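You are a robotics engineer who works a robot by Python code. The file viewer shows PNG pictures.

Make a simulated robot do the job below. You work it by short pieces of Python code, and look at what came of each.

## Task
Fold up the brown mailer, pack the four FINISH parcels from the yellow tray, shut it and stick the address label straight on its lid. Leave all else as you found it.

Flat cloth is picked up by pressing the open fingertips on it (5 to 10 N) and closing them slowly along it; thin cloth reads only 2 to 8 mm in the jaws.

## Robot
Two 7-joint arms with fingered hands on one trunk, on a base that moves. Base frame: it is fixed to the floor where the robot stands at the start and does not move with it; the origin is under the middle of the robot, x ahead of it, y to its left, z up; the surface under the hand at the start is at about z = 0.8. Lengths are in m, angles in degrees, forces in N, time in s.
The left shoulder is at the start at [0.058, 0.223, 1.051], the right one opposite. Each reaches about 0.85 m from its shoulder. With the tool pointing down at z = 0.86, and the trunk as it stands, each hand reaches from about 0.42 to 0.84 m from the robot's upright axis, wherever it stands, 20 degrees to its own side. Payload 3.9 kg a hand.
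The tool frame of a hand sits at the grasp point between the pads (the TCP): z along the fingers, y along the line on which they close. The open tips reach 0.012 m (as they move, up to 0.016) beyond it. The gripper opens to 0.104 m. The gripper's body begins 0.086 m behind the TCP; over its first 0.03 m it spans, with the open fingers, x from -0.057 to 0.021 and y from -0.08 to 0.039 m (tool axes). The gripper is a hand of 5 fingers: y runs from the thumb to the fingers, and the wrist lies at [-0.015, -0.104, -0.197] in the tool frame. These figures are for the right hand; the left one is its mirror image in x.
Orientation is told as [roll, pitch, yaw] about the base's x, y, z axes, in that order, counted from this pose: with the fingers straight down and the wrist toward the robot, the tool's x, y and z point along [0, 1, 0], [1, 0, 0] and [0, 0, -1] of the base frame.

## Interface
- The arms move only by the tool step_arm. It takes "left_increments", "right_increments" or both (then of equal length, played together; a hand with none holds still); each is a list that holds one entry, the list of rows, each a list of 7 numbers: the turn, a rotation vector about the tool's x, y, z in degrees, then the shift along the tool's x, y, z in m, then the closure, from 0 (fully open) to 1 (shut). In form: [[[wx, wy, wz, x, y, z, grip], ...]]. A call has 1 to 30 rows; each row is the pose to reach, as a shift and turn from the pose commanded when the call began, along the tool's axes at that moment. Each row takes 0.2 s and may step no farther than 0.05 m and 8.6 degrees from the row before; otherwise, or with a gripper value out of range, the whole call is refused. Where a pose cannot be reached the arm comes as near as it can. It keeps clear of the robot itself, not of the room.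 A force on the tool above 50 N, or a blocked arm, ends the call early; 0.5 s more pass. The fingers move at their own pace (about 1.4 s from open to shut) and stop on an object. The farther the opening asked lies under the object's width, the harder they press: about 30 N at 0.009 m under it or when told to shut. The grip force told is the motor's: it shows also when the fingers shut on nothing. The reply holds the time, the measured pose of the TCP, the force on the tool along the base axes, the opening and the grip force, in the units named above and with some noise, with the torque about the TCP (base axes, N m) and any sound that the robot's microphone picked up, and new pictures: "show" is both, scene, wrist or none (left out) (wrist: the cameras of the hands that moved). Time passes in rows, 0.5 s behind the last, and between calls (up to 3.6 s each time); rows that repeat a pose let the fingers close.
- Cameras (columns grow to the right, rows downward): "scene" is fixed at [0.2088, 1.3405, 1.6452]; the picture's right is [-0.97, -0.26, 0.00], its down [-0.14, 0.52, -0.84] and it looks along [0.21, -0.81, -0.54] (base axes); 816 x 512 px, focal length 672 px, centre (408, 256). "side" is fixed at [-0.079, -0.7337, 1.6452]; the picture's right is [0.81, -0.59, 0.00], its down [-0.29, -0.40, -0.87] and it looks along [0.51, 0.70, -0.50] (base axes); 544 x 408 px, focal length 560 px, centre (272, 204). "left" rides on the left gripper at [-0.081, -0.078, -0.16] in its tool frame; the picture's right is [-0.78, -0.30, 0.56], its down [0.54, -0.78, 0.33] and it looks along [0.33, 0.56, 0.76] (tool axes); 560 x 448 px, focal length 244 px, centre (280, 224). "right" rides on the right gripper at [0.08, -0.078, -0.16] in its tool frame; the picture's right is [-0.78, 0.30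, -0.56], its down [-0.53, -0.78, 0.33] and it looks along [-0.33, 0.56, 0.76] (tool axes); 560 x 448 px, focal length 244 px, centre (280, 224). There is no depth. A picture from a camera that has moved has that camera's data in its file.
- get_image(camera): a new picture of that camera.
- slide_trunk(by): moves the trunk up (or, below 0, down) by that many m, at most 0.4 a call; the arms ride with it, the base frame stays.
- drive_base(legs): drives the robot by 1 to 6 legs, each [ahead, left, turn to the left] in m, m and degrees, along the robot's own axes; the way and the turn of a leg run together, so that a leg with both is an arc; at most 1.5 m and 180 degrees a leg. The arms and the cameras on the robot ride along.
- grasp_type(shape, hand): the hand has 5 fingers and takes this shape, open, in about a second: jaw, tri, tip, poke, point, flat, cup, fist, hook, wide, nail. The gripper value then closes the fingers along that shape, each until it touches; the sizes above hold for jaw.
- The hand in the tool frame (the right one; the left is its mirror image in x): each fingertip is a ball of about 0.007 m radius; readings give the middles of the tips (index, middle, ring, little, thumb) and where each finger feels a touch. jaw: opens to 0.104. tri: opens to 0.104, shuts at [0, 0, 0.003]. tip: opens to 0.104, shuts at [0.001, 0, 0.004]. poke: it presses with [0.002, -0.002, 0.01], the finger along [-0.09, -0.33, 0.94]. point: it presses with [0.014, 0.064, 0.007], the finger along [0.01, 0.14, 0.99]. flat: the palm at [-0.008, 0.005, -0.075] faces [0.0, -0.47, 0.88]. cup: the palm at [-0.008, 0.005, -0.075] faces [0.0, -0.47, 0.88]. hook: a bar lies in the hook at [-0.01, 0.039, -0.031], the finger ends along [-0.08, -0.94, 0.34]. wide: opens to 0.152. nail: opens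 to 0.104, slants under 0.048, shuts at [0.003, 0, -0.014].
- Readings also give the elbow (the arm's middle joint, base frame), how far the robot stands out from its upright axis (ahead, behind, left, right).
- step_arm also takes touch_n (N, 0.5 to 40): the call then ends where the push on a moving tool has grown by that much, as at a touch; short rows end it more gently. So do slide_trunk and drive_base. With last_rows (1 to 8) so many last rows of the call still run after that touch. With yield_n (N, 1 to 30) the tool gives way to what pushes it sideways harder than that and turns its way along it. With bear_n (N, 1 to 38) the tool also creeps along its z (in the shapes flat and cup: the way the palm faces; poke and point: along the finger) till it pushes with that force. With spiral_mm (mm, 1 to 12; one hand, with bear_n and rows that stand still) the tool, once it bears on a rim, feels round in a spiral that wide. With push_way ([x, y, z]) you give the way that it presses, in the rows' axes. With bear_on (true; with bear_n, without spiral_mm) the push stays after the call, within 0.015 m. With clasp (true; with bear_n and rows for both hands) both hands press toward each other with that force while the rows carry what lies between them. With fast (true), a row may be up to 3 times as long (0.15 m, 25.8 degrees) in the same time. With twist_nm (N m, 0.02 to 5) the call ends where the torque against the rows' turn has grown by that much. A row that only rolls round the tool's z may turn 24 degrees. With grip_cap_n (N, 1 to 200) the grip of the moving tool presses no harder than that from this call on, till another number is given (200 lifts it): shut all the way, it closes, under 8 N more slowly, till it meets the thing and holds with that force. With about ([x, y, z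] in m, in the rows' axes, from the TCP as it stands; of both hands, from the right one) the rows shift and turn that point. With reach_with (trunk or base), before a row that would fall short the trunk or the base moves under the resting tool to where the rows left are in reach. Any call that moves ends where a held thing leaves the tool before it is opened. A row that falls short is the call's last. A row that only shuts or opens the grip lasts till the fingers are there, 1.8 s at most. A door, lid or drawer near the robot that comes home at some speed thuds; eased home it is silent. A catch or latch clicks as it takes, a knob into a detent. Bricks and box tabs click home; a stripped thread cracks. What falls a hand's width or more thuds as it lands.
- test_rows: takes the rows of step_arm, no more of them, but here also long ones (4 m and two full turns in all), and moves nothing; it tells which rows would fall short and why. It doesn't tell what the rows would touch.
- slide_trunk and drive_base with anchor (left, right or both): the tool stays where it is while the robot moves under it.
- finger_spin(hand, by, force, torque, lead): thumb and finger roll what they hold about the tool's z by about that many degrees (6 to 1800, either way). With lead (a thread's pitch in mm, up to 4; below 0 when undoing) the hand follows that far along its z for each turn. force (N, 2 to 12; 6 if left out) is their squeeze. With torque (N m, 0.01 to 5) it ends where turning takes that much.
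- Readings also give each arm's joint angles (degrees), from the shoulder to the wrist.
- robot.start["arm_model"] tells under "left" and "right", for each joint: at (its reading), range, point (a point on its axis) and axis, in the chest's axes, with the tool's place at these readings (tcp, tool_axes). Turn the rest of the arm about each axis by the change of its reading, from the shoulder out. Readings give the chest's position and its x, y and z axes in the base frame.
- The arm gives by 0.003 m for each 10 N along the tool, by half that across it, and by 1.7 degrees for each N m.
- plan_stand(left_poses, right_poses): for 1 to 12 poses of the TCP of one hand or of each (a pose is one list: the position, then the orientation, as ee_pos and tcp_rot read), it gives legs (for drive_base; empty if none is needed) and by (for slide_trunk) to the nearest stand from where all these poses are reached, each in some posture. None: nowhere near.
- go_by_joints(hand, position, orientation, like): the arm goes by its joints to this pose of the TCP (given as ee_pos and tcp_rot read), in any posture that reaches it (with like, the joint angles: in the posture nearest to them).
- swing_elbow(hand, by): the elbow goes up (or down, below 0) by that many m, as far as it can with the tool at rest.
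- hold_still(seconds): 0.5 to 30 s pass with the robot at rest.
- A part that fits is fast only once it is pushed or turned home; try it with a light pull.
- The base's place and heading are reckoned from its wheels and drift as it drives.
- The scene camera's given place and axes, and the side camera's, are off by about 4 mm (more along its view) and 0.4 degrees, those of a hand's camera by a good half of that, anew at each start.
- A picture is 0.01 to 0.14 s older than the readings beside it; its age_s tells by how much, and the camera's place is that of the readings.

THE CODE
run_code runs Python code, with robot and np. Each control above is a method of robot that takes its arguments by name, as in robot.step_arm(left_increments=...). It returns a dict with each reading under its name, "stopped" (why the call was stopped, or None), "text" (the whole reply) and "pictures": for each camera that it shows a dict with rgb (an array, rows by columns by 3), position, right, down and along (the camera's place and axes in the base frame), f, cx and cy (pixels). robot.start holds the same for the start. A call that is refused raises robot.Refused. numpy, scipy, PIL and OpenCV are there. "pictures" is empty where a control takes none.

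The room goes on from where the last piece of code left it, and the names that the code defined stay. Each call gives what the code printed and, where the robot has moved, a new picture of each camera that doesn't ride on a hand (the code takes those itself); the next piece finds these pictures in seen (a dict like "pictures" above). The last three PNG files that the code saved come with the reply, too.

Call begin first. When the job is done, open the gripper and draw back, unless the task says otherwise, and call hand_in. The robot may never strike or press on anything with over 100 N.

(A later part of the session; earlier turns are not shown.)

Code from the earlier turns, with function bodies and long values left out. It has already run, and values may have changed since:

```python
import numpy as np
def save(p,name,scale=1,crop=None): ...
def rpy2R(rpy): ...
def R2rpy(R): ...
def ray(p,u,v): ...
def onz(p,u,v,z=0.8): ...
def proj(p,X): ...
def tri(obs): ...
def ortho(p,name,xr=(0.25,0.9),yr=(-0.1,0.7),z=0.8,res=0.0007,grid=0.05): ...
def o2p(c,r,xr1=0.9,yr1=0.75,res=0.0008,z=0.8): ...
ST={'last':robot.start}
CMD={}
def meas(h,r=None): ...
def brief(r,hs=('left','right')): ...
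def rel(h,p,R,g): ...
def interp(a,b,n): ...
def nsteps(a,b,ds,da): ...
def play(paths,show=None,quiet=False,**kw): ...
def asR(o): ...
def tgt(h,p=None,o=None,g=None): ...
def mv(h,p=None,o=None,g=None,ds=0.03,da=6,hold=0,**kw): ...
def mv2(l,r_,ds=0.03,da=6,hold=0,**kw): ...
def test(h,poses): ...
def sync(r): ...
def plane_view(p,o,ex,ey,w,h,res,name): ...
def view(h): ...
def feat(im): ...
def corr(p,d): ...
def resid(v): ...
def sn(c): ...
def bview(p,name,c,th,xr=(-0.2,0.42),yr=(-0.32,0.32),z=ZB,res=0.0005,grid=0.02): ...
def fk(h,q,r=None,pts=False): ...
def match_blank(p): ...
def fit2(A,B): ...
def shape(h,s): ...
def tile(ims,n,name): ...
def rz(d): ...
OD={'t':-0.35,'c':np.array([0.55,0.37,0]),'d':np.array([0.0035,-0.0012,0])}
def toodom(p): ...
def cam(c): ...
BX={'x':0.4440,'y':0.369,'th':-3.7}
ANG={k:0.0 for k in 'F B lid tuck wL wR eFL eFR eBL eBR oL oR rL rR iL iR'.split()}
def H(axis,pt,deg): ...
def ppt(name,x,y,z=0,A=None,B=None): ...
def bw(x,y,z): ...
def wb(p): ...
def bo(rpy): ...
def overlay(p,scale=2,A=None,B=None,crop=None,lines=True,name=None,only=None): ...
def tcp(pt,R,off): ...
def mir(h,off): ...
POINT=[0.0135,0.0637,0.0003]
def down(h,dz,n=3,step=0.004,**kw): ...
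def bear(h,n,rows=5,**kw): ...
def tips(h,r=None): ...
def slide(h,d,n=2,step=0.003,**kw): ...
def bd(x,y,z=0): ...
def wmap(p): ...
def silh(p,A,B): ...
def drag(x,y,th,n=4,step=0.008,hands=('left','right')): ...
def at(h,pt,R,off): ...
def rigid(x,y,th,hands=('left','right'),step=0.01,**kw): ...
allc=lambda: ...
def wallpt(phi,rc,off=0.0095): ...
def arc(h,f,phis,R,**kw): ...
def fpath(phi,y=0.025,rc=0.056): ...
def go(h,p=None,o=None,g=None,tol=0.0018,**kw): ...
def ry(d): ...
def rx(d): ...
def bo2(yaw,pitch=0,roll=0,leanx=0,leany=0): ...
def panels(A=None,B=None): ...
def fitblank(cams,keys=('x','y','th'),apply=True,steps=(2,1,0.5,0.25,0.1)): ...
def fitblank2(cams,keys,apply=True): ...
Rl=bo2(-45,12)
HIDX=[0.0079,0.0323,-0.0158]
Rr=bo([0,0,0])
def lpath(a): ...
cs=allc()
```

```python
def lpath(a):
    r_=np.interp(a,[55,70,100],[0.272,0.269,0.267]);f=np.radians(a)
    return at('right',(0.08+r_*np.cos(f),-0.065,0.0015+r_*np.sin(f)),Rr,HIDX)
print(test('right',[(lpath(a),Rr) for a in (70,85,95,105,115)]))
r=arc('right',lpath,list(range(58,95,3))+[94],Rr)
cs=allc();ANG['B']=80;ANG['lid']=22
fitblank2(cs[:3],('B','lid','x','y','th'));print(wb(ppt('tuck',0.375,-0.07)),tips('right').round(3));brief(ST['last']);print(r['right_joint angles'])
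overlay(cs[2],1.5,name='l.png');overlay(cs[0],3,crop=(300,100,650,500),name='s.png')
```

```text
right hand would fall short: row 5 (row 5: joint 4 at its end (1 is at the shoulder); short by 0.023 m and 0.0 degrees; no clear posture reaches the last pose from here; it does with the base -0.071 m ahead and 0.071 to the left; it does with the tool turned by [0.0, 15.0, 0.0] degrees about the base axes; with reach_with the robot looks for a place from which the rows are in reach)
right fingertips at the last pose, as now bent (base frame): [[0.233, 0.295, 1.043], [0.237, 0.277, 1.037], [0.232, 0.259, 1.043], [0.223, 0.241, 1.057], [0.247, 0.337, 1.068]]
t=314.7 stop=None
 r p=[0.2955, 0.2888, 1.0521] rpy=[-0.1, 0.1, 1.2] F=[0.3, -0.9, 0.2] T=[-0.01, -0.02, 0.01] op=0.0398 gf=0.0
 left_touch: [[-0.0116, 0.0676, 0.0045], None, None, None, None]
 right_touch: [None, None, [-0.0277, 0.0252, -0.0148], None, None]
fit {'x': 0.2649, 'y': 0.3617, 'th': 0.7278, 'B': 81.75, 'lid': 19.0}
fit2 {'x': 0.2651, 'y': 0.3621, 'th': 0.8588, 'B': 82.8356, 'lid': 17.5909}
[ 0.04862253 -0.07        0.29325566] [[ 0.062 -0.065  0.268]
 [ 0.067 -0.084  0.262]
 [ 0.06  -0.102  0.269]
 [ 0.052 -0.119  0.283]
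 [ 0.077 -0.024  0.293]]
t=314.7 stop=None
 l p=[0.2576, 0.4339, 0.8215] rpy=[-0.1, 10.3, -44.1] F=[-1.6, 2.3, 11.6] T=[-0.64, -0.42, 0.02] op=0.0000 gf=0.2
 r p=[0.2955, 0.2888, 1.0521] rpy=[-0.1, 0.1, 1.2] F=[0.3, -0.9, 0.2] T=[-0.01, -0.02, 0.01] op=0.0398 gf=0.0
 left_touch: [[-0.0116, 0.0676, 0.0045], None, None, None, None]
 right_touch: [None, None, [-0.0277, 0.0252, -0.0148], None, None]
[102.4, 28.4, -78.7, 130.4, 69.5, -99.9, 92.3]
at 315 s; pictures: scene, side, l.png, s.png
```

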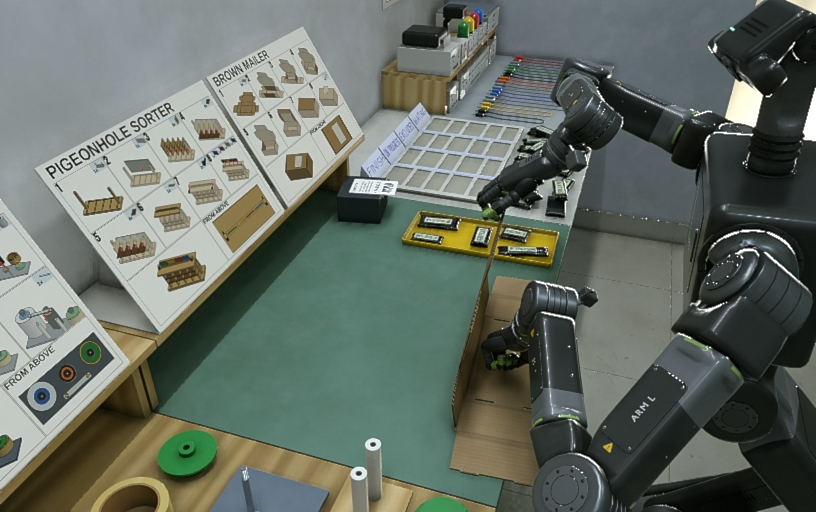

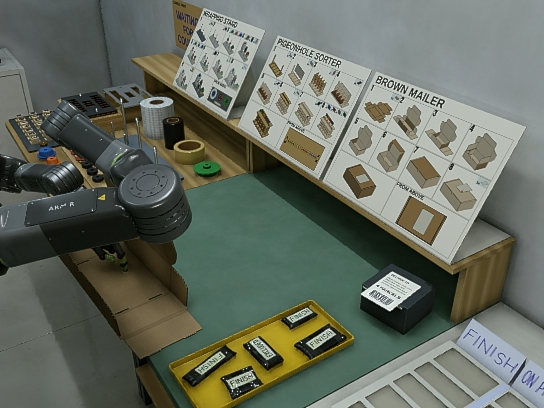

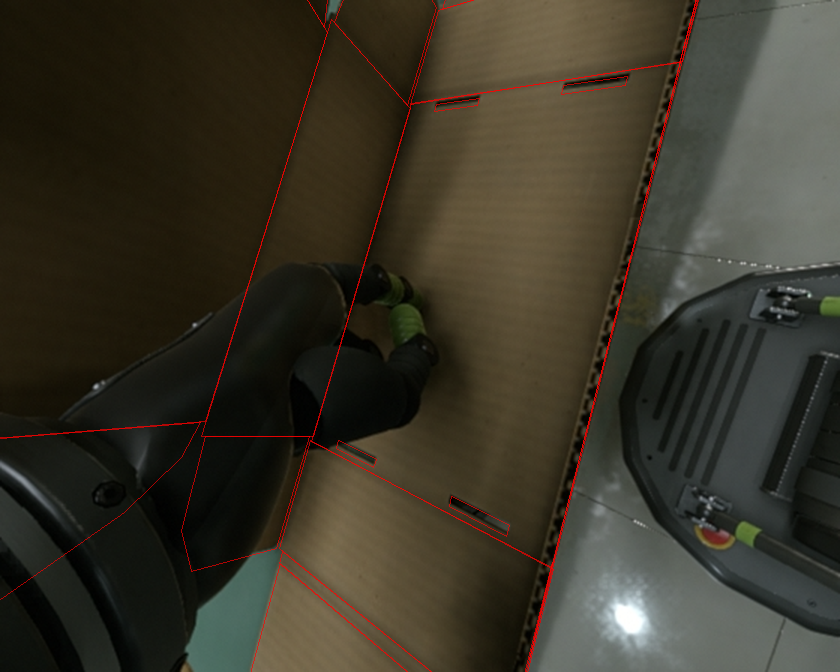

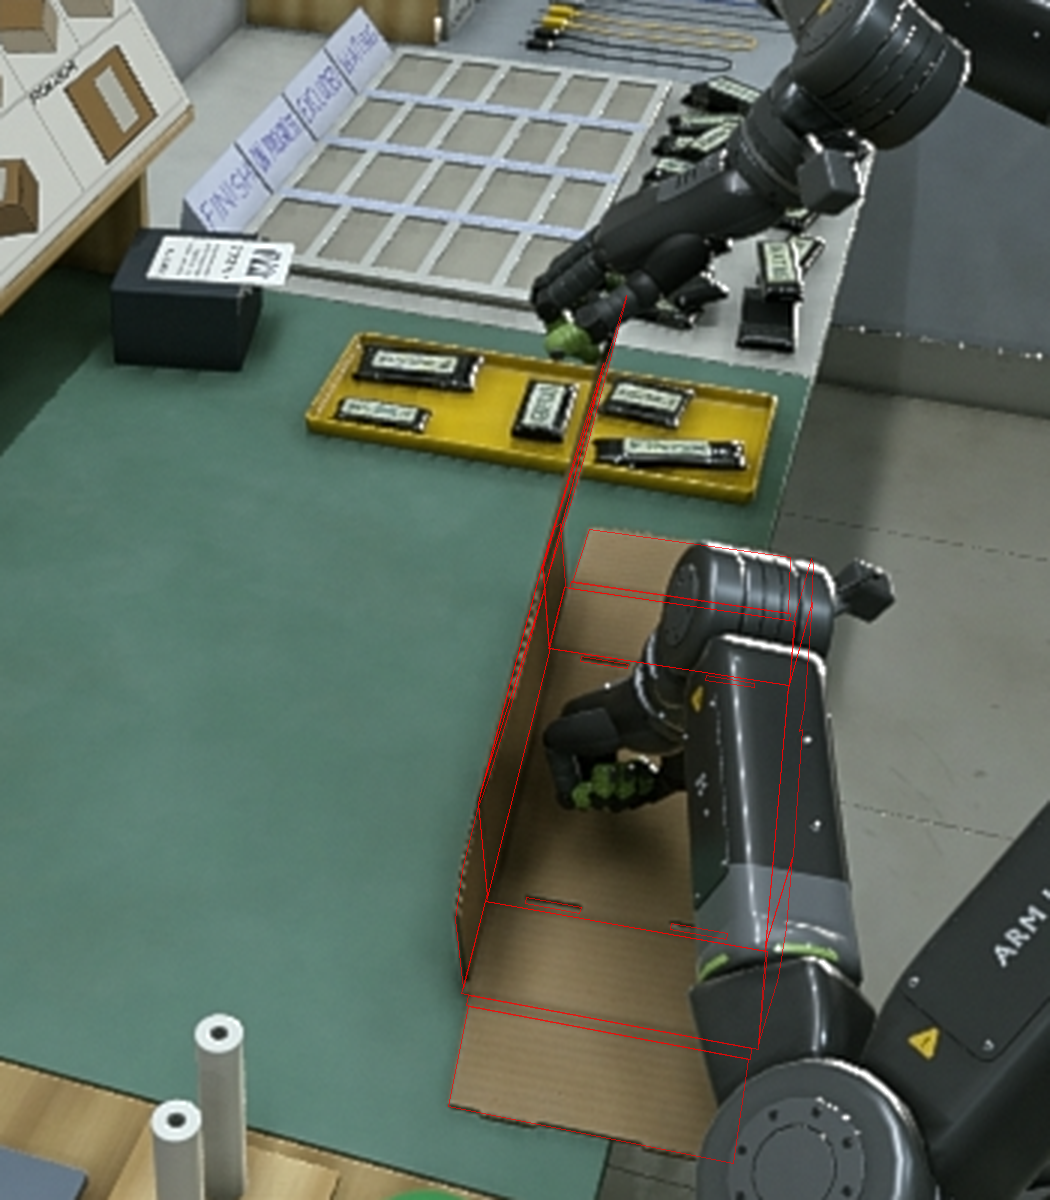

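```python
r=arc('right',lpath,list(range(90,49,-4)),Rr)
cs=allc();ANG['B']=50;ANG['lid']=3
fitblank2(cs[:3],('B','lid','x','y','th'));print(wb(ppt('tuck',0.375,-0.07)),tips('right').round(3))
CMD['left']=meas('left');go('left',CMD['left'][0]+[0,0,0.10],quiet=True)
Rl=bo2(-88,-8)
go('left',at('left',(0.012,0.175,0.11),Rl,POINT),Rl)
overlay(cs[3],1.5,name='r.png');overlay(cs[0],3,crop=(300,100,650,500),name='s.png')
```

```text
t=317.4 stop=None
 r p=[0.4888, 0.2919, 0.9921] rpy=[-0.3, 0.2, 1.0] F=[0.7, 0.2, 2.1] T=[0.04, -0.01, -0.04] op=0.0398 gf=0.0
 left_touch: [[-0.0124, 0.0689, 0.0054], None, None, None, None]
 right_touch: [None, None, None, None, [0.0463, 0.0339, -0.0416]]
fit {'x': 0.2646, 'y': 0.3621, 'th': 0.7588, 'B': 49.0, 'lid': 4.0}
fit2 {'x': 0.2645, 'y': 0.3626, 'th': 0.5356, 'B': 47.6999, 'lid': 6.0939}
[ 0.26018155 -0.07        0.23569123] [[ 0.256 -0.064  0.208]
 [ 0.261 -0.083  0.202]
 [ 0.255 -0.101  0.209]
 [ 0.247 -0.118  0.223]
 [ 0.272 -0.024  0.234]]
t=321.5 stop=None
 l p=[0.2852, 0.6019, 0.9003] rpy=[0.0, -8.2, -87.4] F=[0.6, 0.2, 0.2] T=[0.02, 0.0, -0.01] op=0.0000 gf=0.2
 right_touch: [None, None, None, None, [0.0472, 0.0371, -0.0387]]
at 322 s; pictures: scene, side, r.png, s.png
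```

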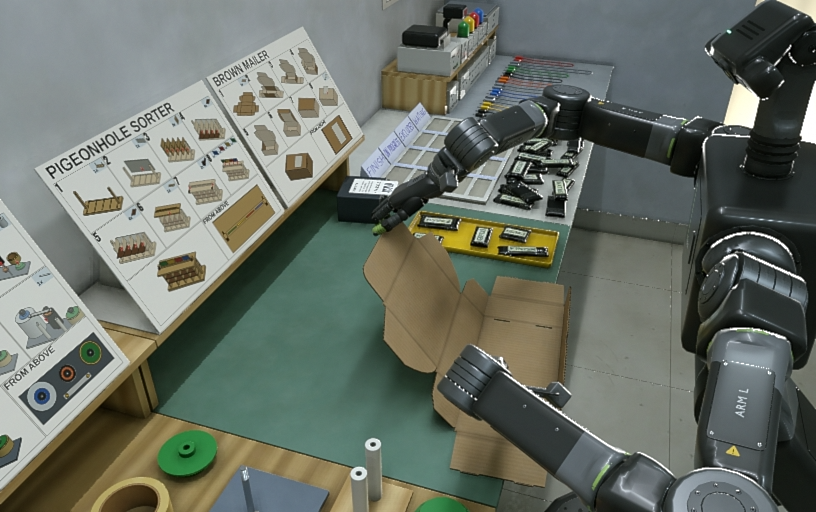

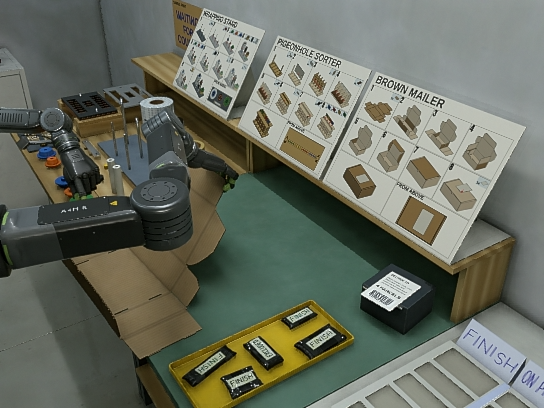

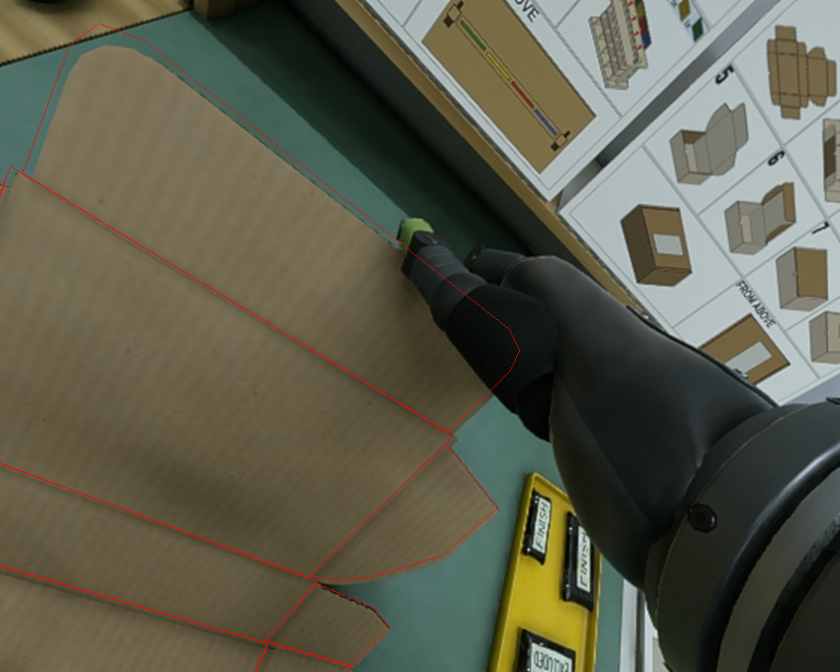

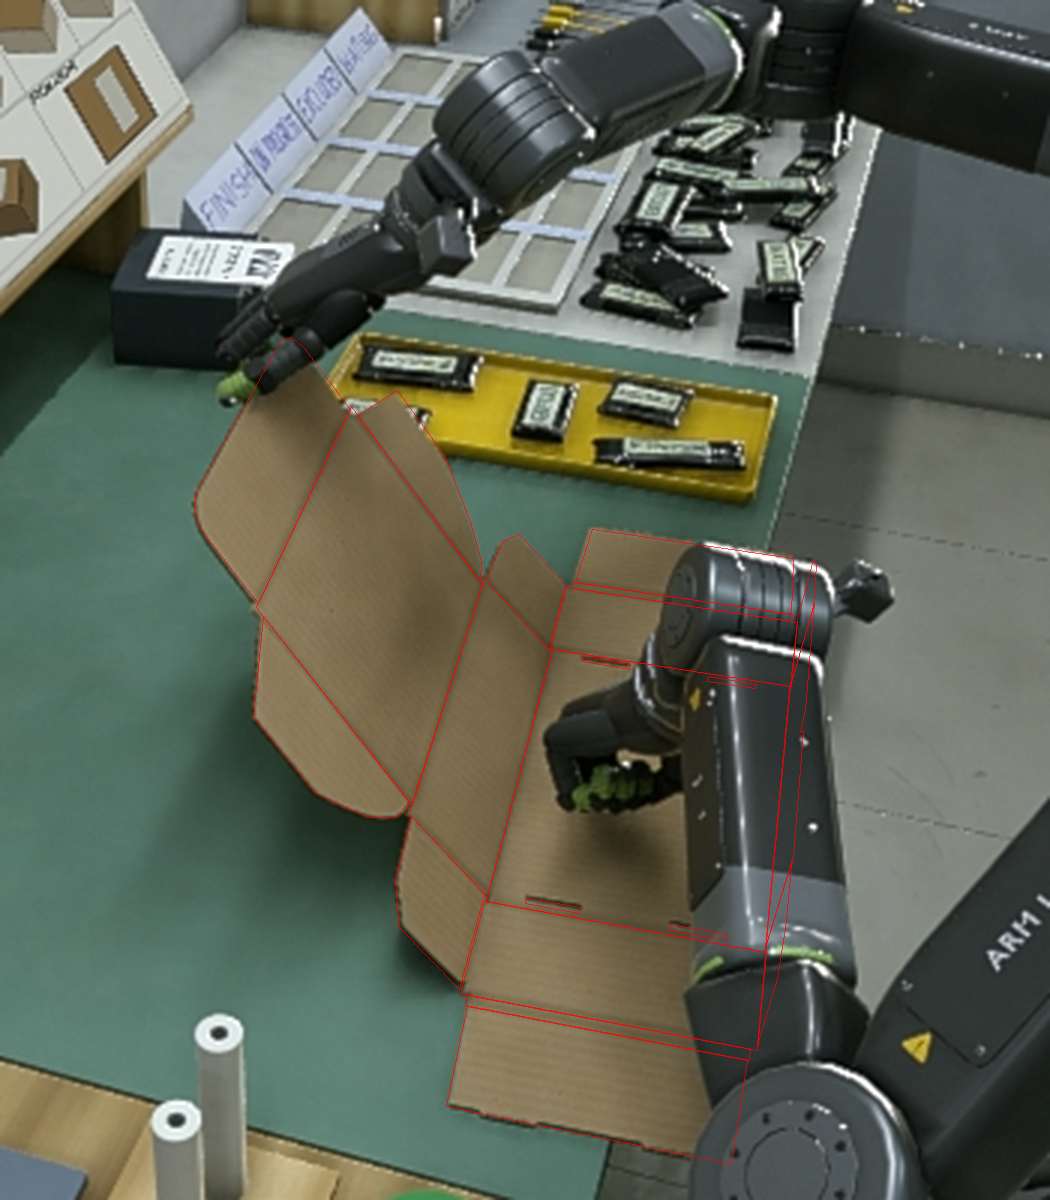

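```python
mv('right',CMD['right'][0]+bd(0.006,0,0.012),ds=0.005)
r=robot.drive_base(legs=[[-0.17,0,0]],anchor='both');sync(r);brief(r);print(r['robot x, y, heading'],r['chest position'],r['left_joint angles'],r['right_joint angles'])
cs=allc()
fitblank2(cs,('B','lid','x','y','th'));print(wb(ppt('tuck',0.375,-0.07)),tips('right').round(3))
overlay(cs[3],1.5,name='r.png');overlay(cs[2],1.5,name='l.png');overlay(cs[0],3,crop=(300,100,650,500),name='s.png')
```

```text
t=323.1 stop=None
 r p=[0.4926, 0.2907, 1.0052] rpy=[-0.2, 0.1, 1.1] F=[0.0, -0.8, -0.4] T=[0.0, 0.02, 0.0] op=0.0402 gf=0.0
t=327.9 stop=None
 l p=[0.2892, 0.6018, 0.9014] rpy=[-0.1, -8.0, -87.4] F=[-0.5, -0.8, 0.2] T=[0.01, 0.03, 0.01] op=0.0000 gf=0.1
 r p=[0.4982, 0.2928, 1.0053] rpy=[-0.2, 0.2, 1.2] F=[-0.1, 0.4, 0.3] T=[0.01, 0.0, 0.01] op=0.0402 gf=0.0
[-0.2343, 0.3761, -4.8] [-0.2439, 0.3774, 1.1562] [52.1, 48.5, -35.7, 80.2, 100.9, -84.9, -63.9] [97.0, -13.2, -76.1, 6.4, 68.0, -59.4, 15.6]
fit {'x': 0.2615, 'y': 0.3606, 'th': 0.1356, 'B': 47.1999, 'lid': 4.8439}
fit2 {'x': 0.2619, 'y': 0.3608, 'th': 0.2856, 'B': 45.7735, 'lid': 6.6492}
[ 0.26621186 -0.07        0.23082903] [[ 0.268 -0.06   0.221]
 [ 0.274 -0.079  0.215]
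 [ 0.268 -0.097  0.222]
 [ 0.259 -0.115  0.236]
 [ 0.283 -0.019  0.248]]
at 328 s; pictures: scene, side, r.png, l.png, s.png
```

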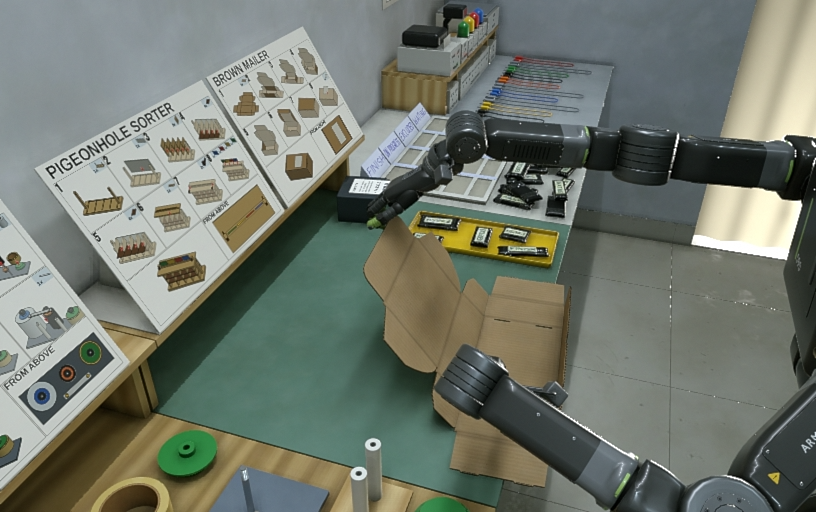

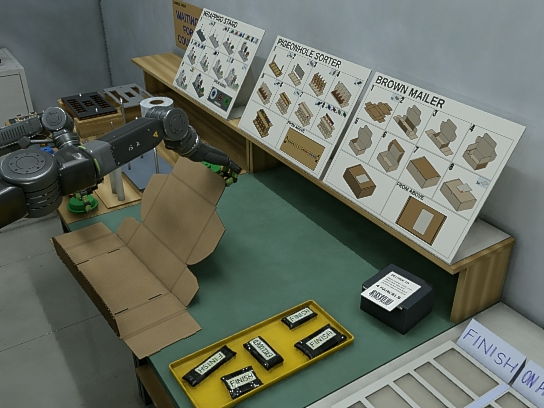

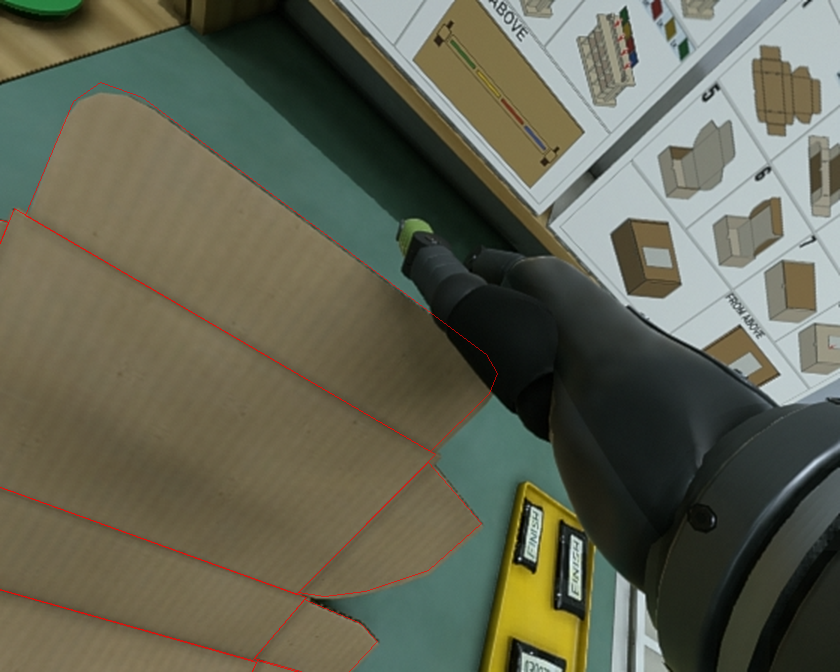

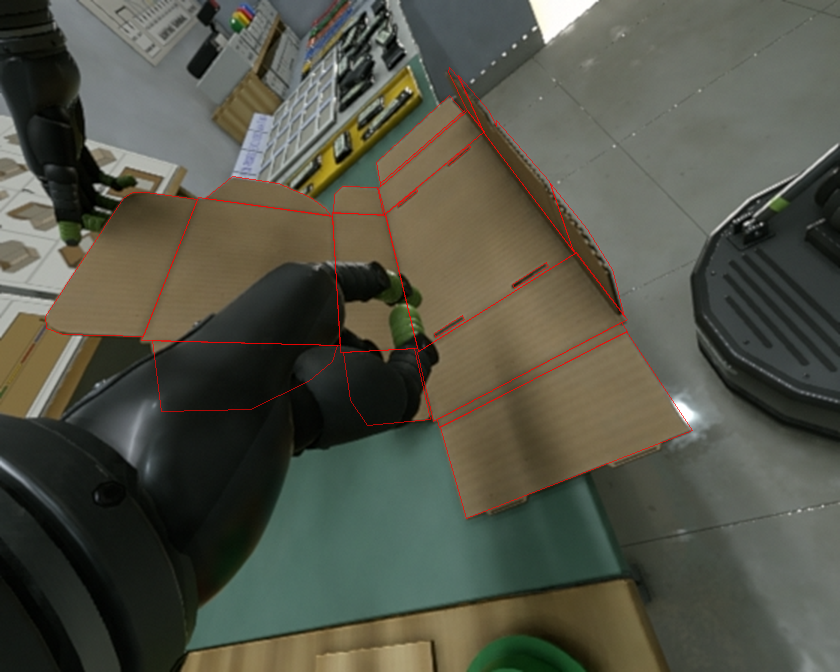

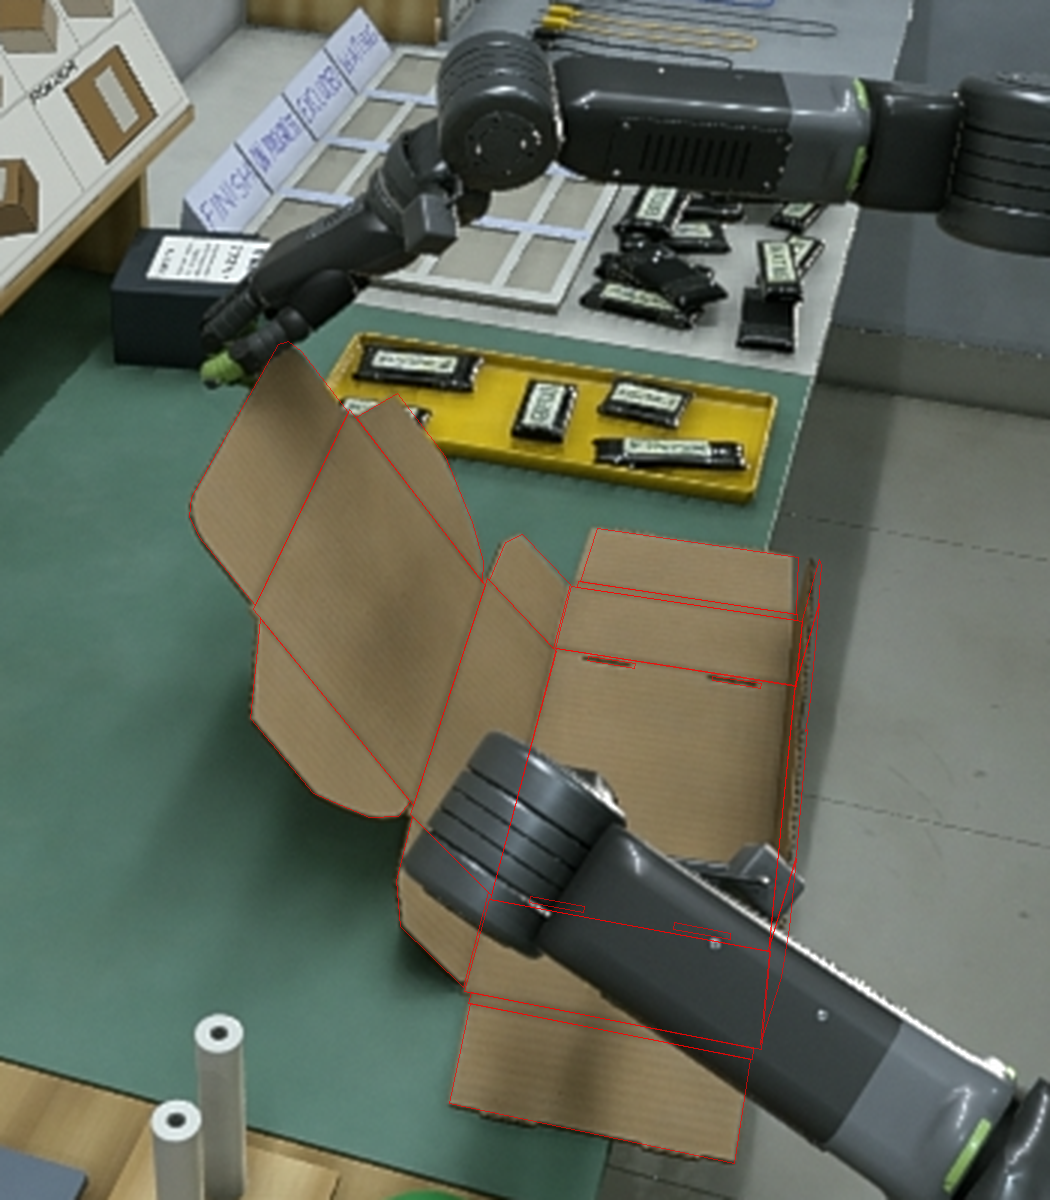

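```python
def updOD(keys=('x','y','th')):
    cs=allc();fitblank(cs[:2],keys);a=dict(BX)
    fitblank(cs[2:],keys);b=dict(BX)
    OD['d']=OD['d']+np.array([b['x']-a['x'],b['y']-a['y'],0]);print('OD',OD['d'])
updOD()
Rl=bo2(-88,-8);Rr=bo([0,0,0])
go('left',at('left',(0.015,0.178,0.025),Rl,POINT),Rl,quiet=True)
down('left',0.022,3,quiet=True);bear('left',12,rows=6);print(tips('left').round(3))
def lpath(a):
    r_=np.interp(a,[49,55,70,100,150],[0.284,0.273,0.269,0.267,0.266]);f=np.radians(a)
    R_=bo([0,np.interp(a,[90,140],[0,12]),0])
    return at('right',(0.08+r_*np.cos(f),-0.063,0.0015+r_*np.sin(f)),R_,HIDX),R_,0.0
print(test('right',[lpath(a)[:2] for a in (55,70,90,110,130,145)]))
r=play({'right':[lpath(a) for a in [49,51,53,55,58]+list(range(62,111,4))+[110]]})
cs=allc();ANG['B']=98;ANG['lid']=18
fitblank2(cs[:3],('B','lid','x','y','th'));brief(ST['last'])
overlay(cs[2],1.5,name='l.png');overlay(cs[0],3,crop=(350,100,700,500),name='s.png')
```

```text
fit {'x': 0.2619, 'y': 0.3616, 'th': 0.6356}
fit {'x': 0.2612, 'y': 0.3603, 'th': 0.1356}
OD [ 0.00275 -0.00245  0.     ]
t=333.4 stop=None
 l p=[0.2892, 0.6007, 0.7963] rpy=[-0.4, -9.7, -87.8] F=[-0.9, 2.5, 11.4] T=[-0.72, 0.14, -0.08] op=0.0000 gf=0.0
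 left_touch: [[-0.0139, 0.0641, 0.0043], None, None, None, None]
[[0.017 0.176 0.008]
 [0.038 0.257 0.051]
 [0.053 0.262 0.056]
 [0.065 0.263 0.06 ]
 [0.013 0.213 0.029]]
every row is in reach
right fingertips at the last pose, as now bent (base frame): [[0.122, 0.298, 0.953], [0.124, 0.28, 0.947], [0.121, 0.262, 0.953], [0.114, 0.244, 0.969], [0.142, 0.339, 0.976]]
t=338.0 stop=None
 r p=[0.215, 0.2902, 1.0407] rpy=[-0.2, 4.8, 0.1] F=[1.2, -0.8, -0.6] T=[0.03, -0.01, 0.0] op=0.0402 gf=0.0
 left_touch: [[-0.0138, 0.0637, 0.0047], None, None, None, None]
 right_touch: [None, None, [-0.032, 0.0279, -0.0082], None, None]
fit {'x': 0.2592, 'y': 0.3603, 'th': 0.3856, 'B': 98.5, 'lid': 18.75}
fit2 {'x': 0.2609, 'y': 0.3598, 'th': 0.1563, 'B': 99.8262, 'lid': 17.6035}
t=338.0 stop=None
 l p=[0.2897, 0.5996, 0.7969] rpy=[-0.2, -9.8, -87.8] F=[-0.7, 1.1, 12.4] T=[-0.83, 0.11, -0.09] op=0.0000 gf=0.1
 r p=[0.215, 0.2902, 1.0407] rpy=[-0.2, 4.8, 0.1] F=[1.2, -0.8, -0.6] T=[0.03, -0.01, 0.0] op=0.0402 gf=0.0
 left_touch: [[-0.0138, 0.0637, 0.0047], None, None, None, None]
 right_touch: [None, None, [-0.032, 0.0279, -0.0082], None, None]
at 338 s; pictures: scene, side, l.png, s.png
```

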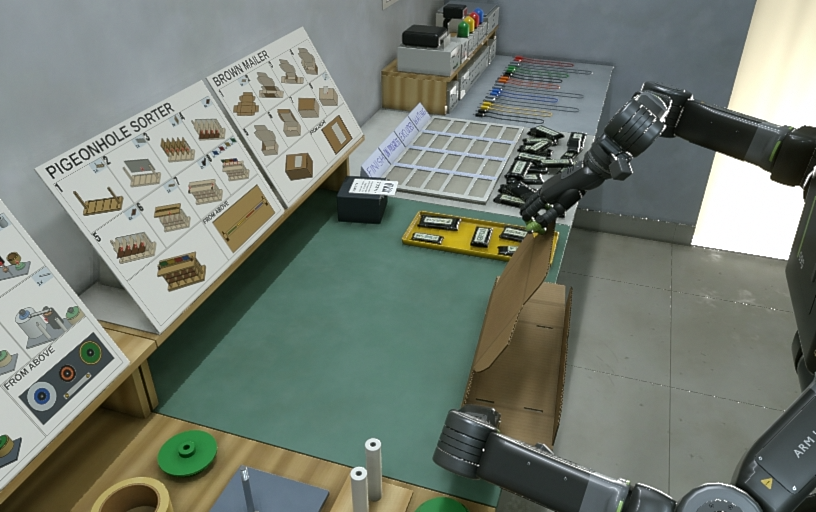

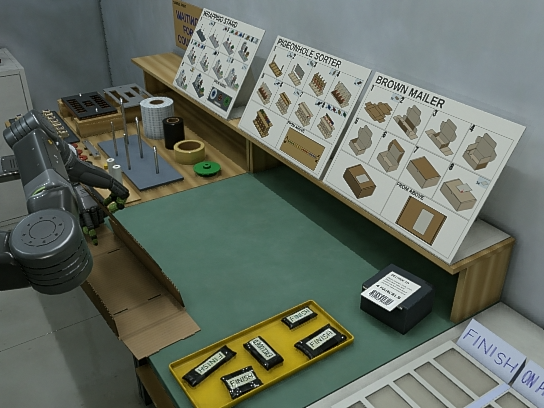

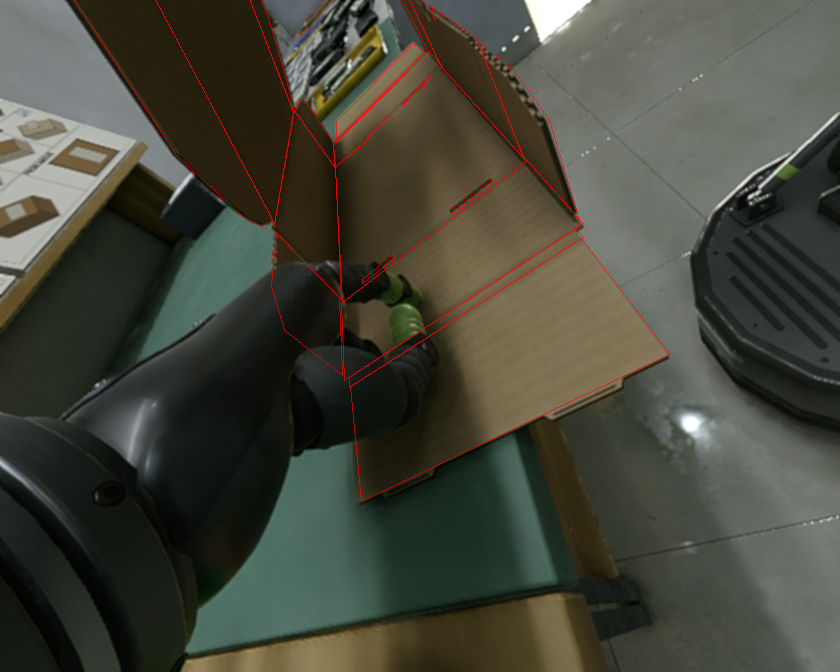

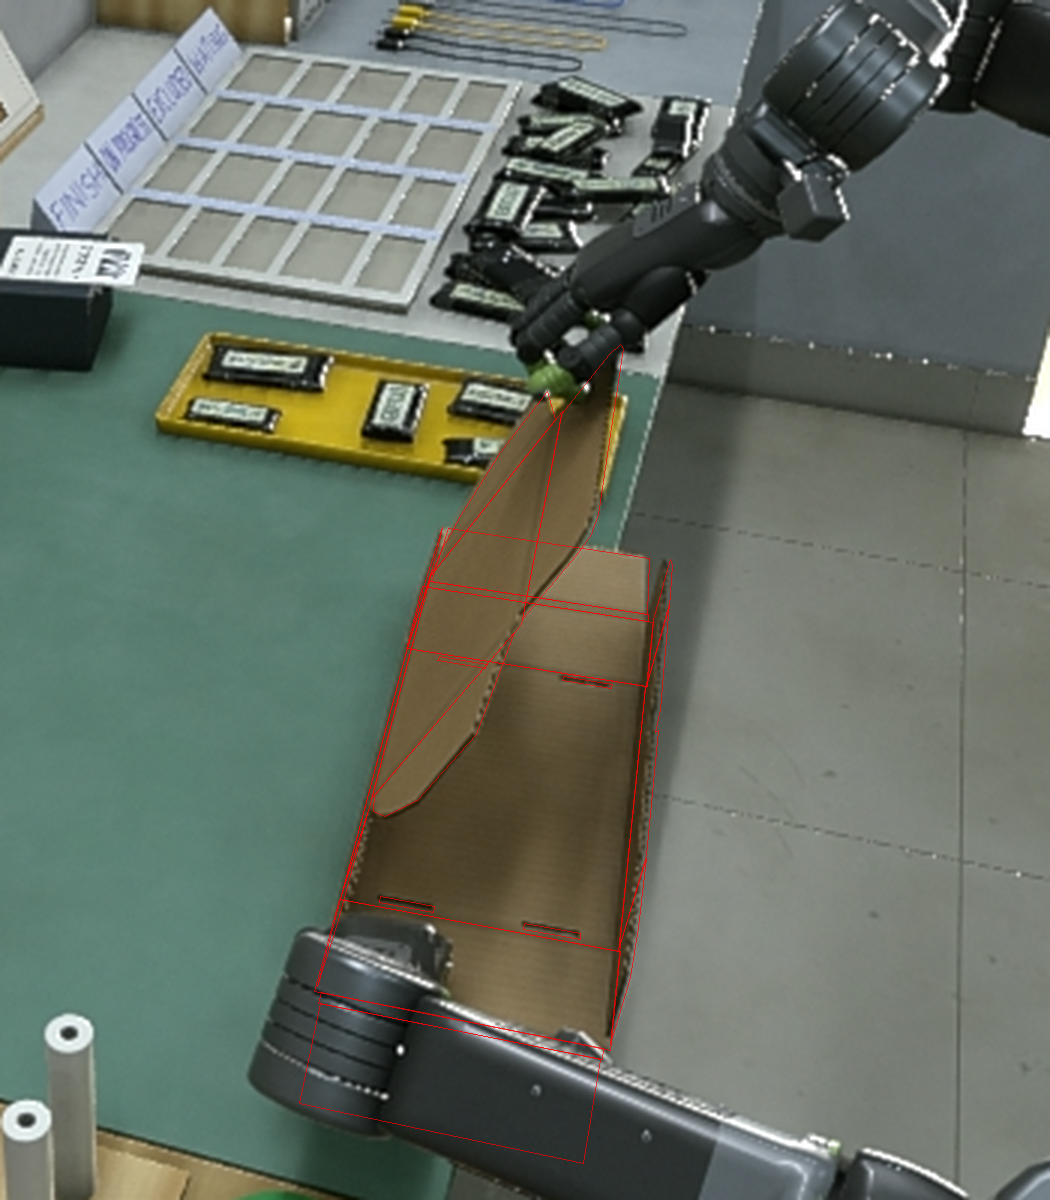

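```python
r=play({'right':[lpath(a) for a in list(range(114,139,4))+[138]*3]})
cs=allc();ANG['B']=128;ANG['lid']=18
fitblank2(cs[:3],('B','lid'))
a=overlay(cs[0],2,crop=(350,100,700,500))
def lback(a):
    p,R_,g=lpath(a);f=np.radians(a);return p+bd(np.cos(f),0,np.sin(f))*0.006,R_,g
r=play({'right':[lback(a) for a in list(range(134,81,-4))+[82]]})
cs=allc();ANG['B']=86;ANG['lid']=7
fitblank2(cs[:3],('B','lid','x','y','th'))
tile([a,overlay(cs[0],2,crop=(350,100,700,500))],2,'s.png');overlay(cs[2],1.5,name='l.png')
```

```text
t=340.1 stop=None
 r p=[0.1065, 0.2887, 0.9691] rpy=[0.0, 11.3, 0.2] F=[0.2, -1.0, 1.0] T=[-0.01, -0.06, -0.01] op=0.0400 gf=0.1
 left_touch: [[-0.0157, 0.0633, 0.004], None, None, None, None]
 right_touch: [None, [-0.0098, 0.0324, -0.0033], None, None, None]
fit {'B': 128.0, 'lid': 18.0}
fit2 {'B': 128.0725, 'lid': 17.9304}
t=343.5 stop=None
 r p=[0.3454, 0.2889, 1.0579] rpy=[0.2, -0.1, 0.1] F=[-0.5, -0.6, -0.9] T=[-0.02, 0.01, 0.02] op=0.0400 gf=0.2
 left_touch: [[-0.0137, 0.0615, 0.0039], None, None, None, None]
fit {'x': 0.2607, 'y': 0.3605, 'th': 0.2563, 'B': 86.5, 'lid': 7.0}
fit2 {'x': 0.2611, 'y': 0.3597, 'th': 0.191, 'B': 86.6174, 'lid': 7.0073}
at 343 s; pictures: scene, side, s.png, l.png
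```

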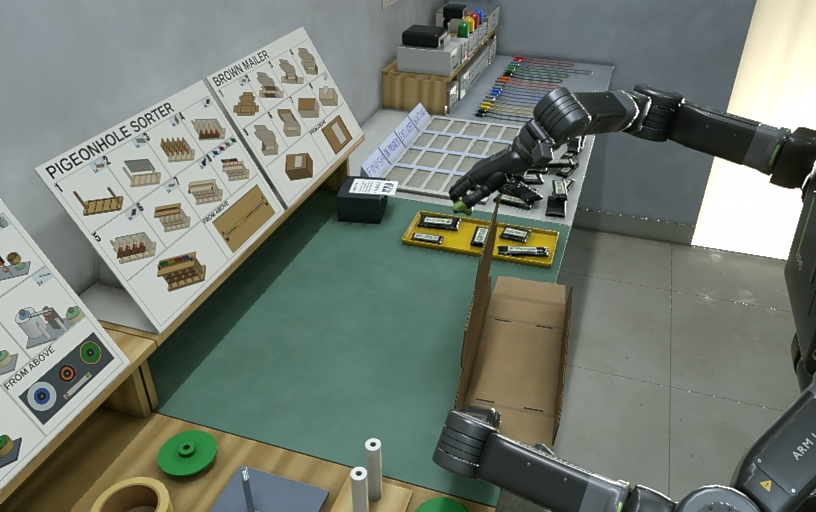

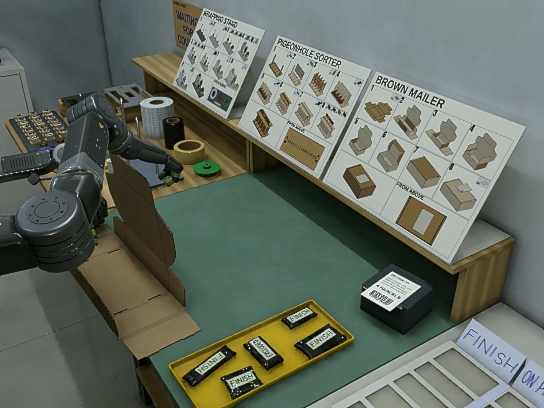

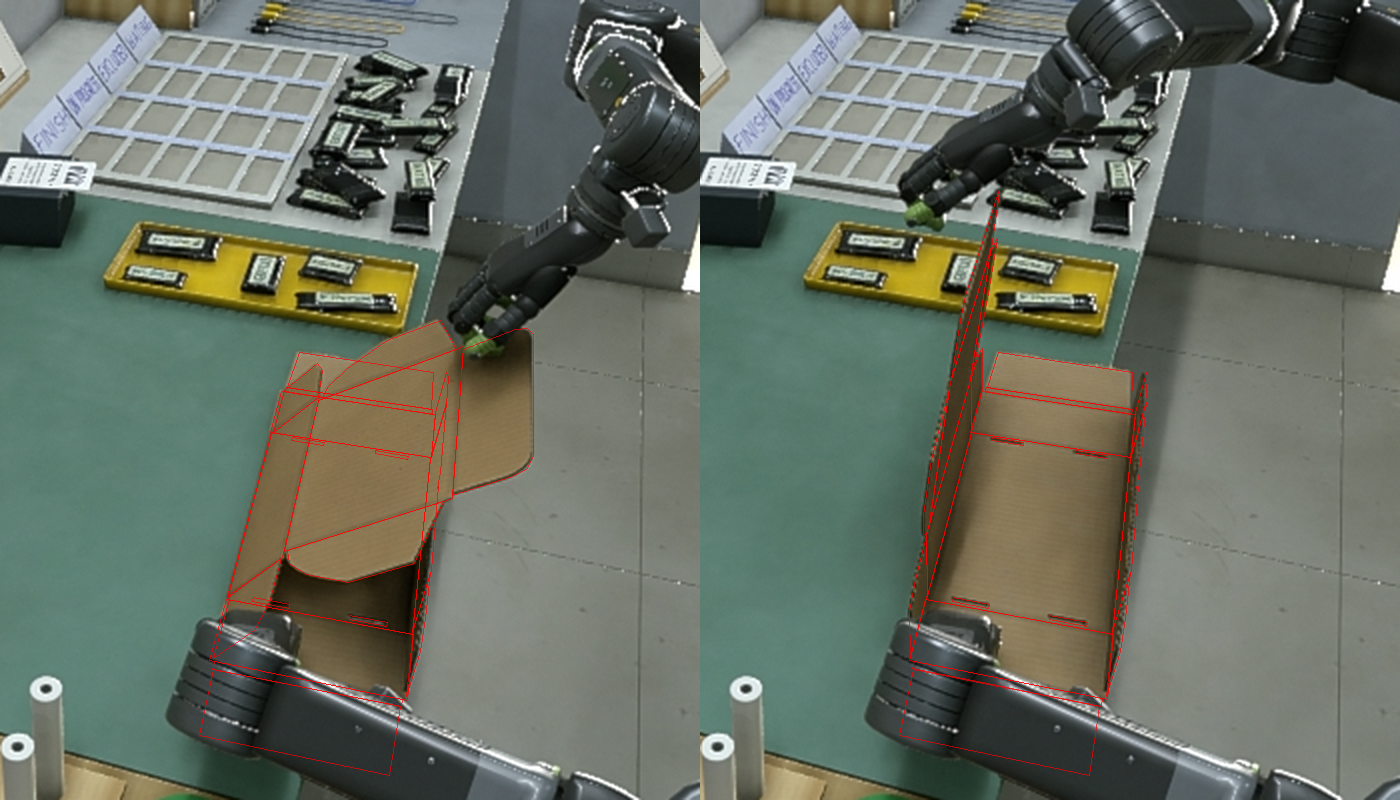

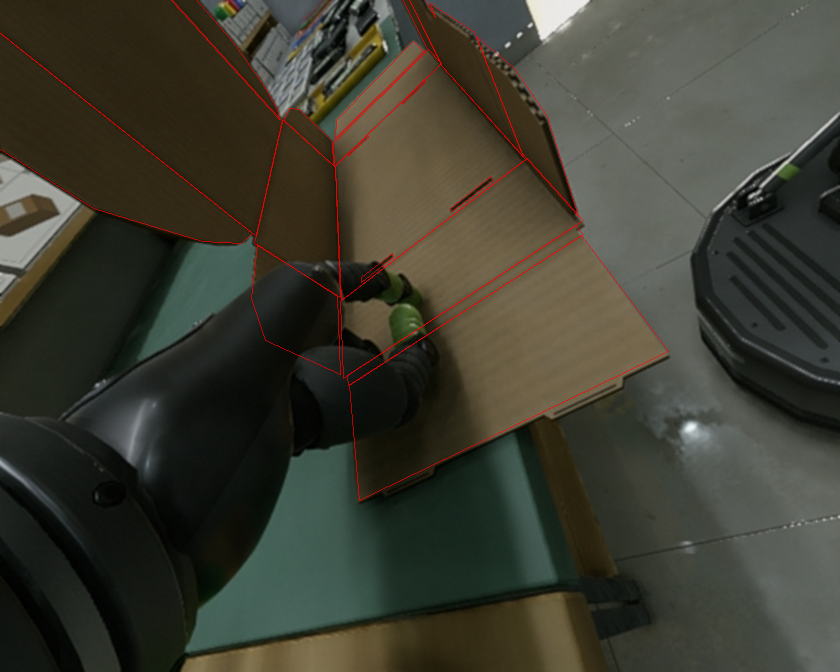

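```python
go('right',CMD['right'][0]+[0,0,0.05],quiet=True)
go('right',[0.25,0.10,1.10],[0,0,30],quiet=True)
go('right',[0.13,0.06,0.98],[0,-5,80],quiet=True)
shape('right','point')
CMD['left']=meas('left');go('left',CMD['left'][0]+[0,0,0.11],quiet=True)
r=robot.drive_base(legs=[[0.06,0,0]],anchor='both');sync(r)
updOD()
Rl=bo2(-55,12)
go('left',at('left',(0.0,0.12,0.12),bo2(-70,5),POINT),bo2(-70,5),quiet=True)
go('left',at('left',(0.012,-0.01,0.09),Rl,POINT),Rl,quiet=True)
go('left',at('left',(0.012,-0.01,0.022),Rl,POINT),Rl,quiet=True)
down('left',0.02,3,quiet=True);bear('left',12,rows=6);print(tips('left').round(3))
def earpose(h,front,a,z=0.034,rc=0.061,yaw=None,pitch=-6):
    s=1 if h=='left' else -1;f=-1 if front else 1;t=np.radians(a);off=0.009
    x=f*(0.081-rc*np.sin(t)+off*np.cos(t));y=s*(0.12+rc*np.cos(t)+off*np.sin(t))
    if yaw is None: yaw=88 if front else np.interp(a,[15,75],[85,45])
    R_=bo2(-s*yaw,pitch);return at(h,(x,y,z),R_,POINT),R_,0.0
print(test('right',[earpose('right',True,a)[:2] for a in(-12,45,90,130)]))
print(test('right',[earpose('right',False,a)[:2] for a in(-12,45,90,130)]))
cs=allc();fitblank(cs[:2],('F',))
overlay(cs[2],1.5,name='l.png');overlay(cs[3],1.5,name='r.png')
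```

```text
fit {'x': 0.2611, 'y': 0.3622, 'th': 0.441}
fit {'x': 0.2606, 'y': 0.3622, 'th': -0.159}
OD [ 0.00225 -0.00245  0.     ]
t=365.2 stop=None
 l p=[0.25, 0.4095, 0.821] rpy=[0.0, 10.2, -55.2] F=[-1.4, 3.4, 12.4] T=[-0.67, -0.32, 0.03] op=0.0959 gf=0.1
 left_touch: [[-0.0131, 0.0679, 0.0059], None, None, None, None]
[[ 0.012 -0.01   0.01 ]
 [-0.001  0.051  0.078]
 [ 0.01   0.061  0.084]
 [ 0.021  0.067  0.089]
 [-0.004  0.008  0.042]]
every row is in reach
right fingertips at the last pose, as now bent (base frame): [[0.233, 0.274, 0.833], [0.254, 0.198, 0.883], [0.269, 0.194, 0.887], [0.281, 0.193, 0.892], [0.227, 0.24, 0.856]]
every row is in reach
right fingertips at the last pose, as now bent (base frame): [[0.289, 0.274, 0.833], [0.253, 0.204, 0.883], [0.261, 0.191, 0.887], [0.269, 0.182, 0.892], [0.262, 0.253, 0.856]]
fit {'F': 88.25}
at 365 s; pictures: scene, side, l.png, r.png
```

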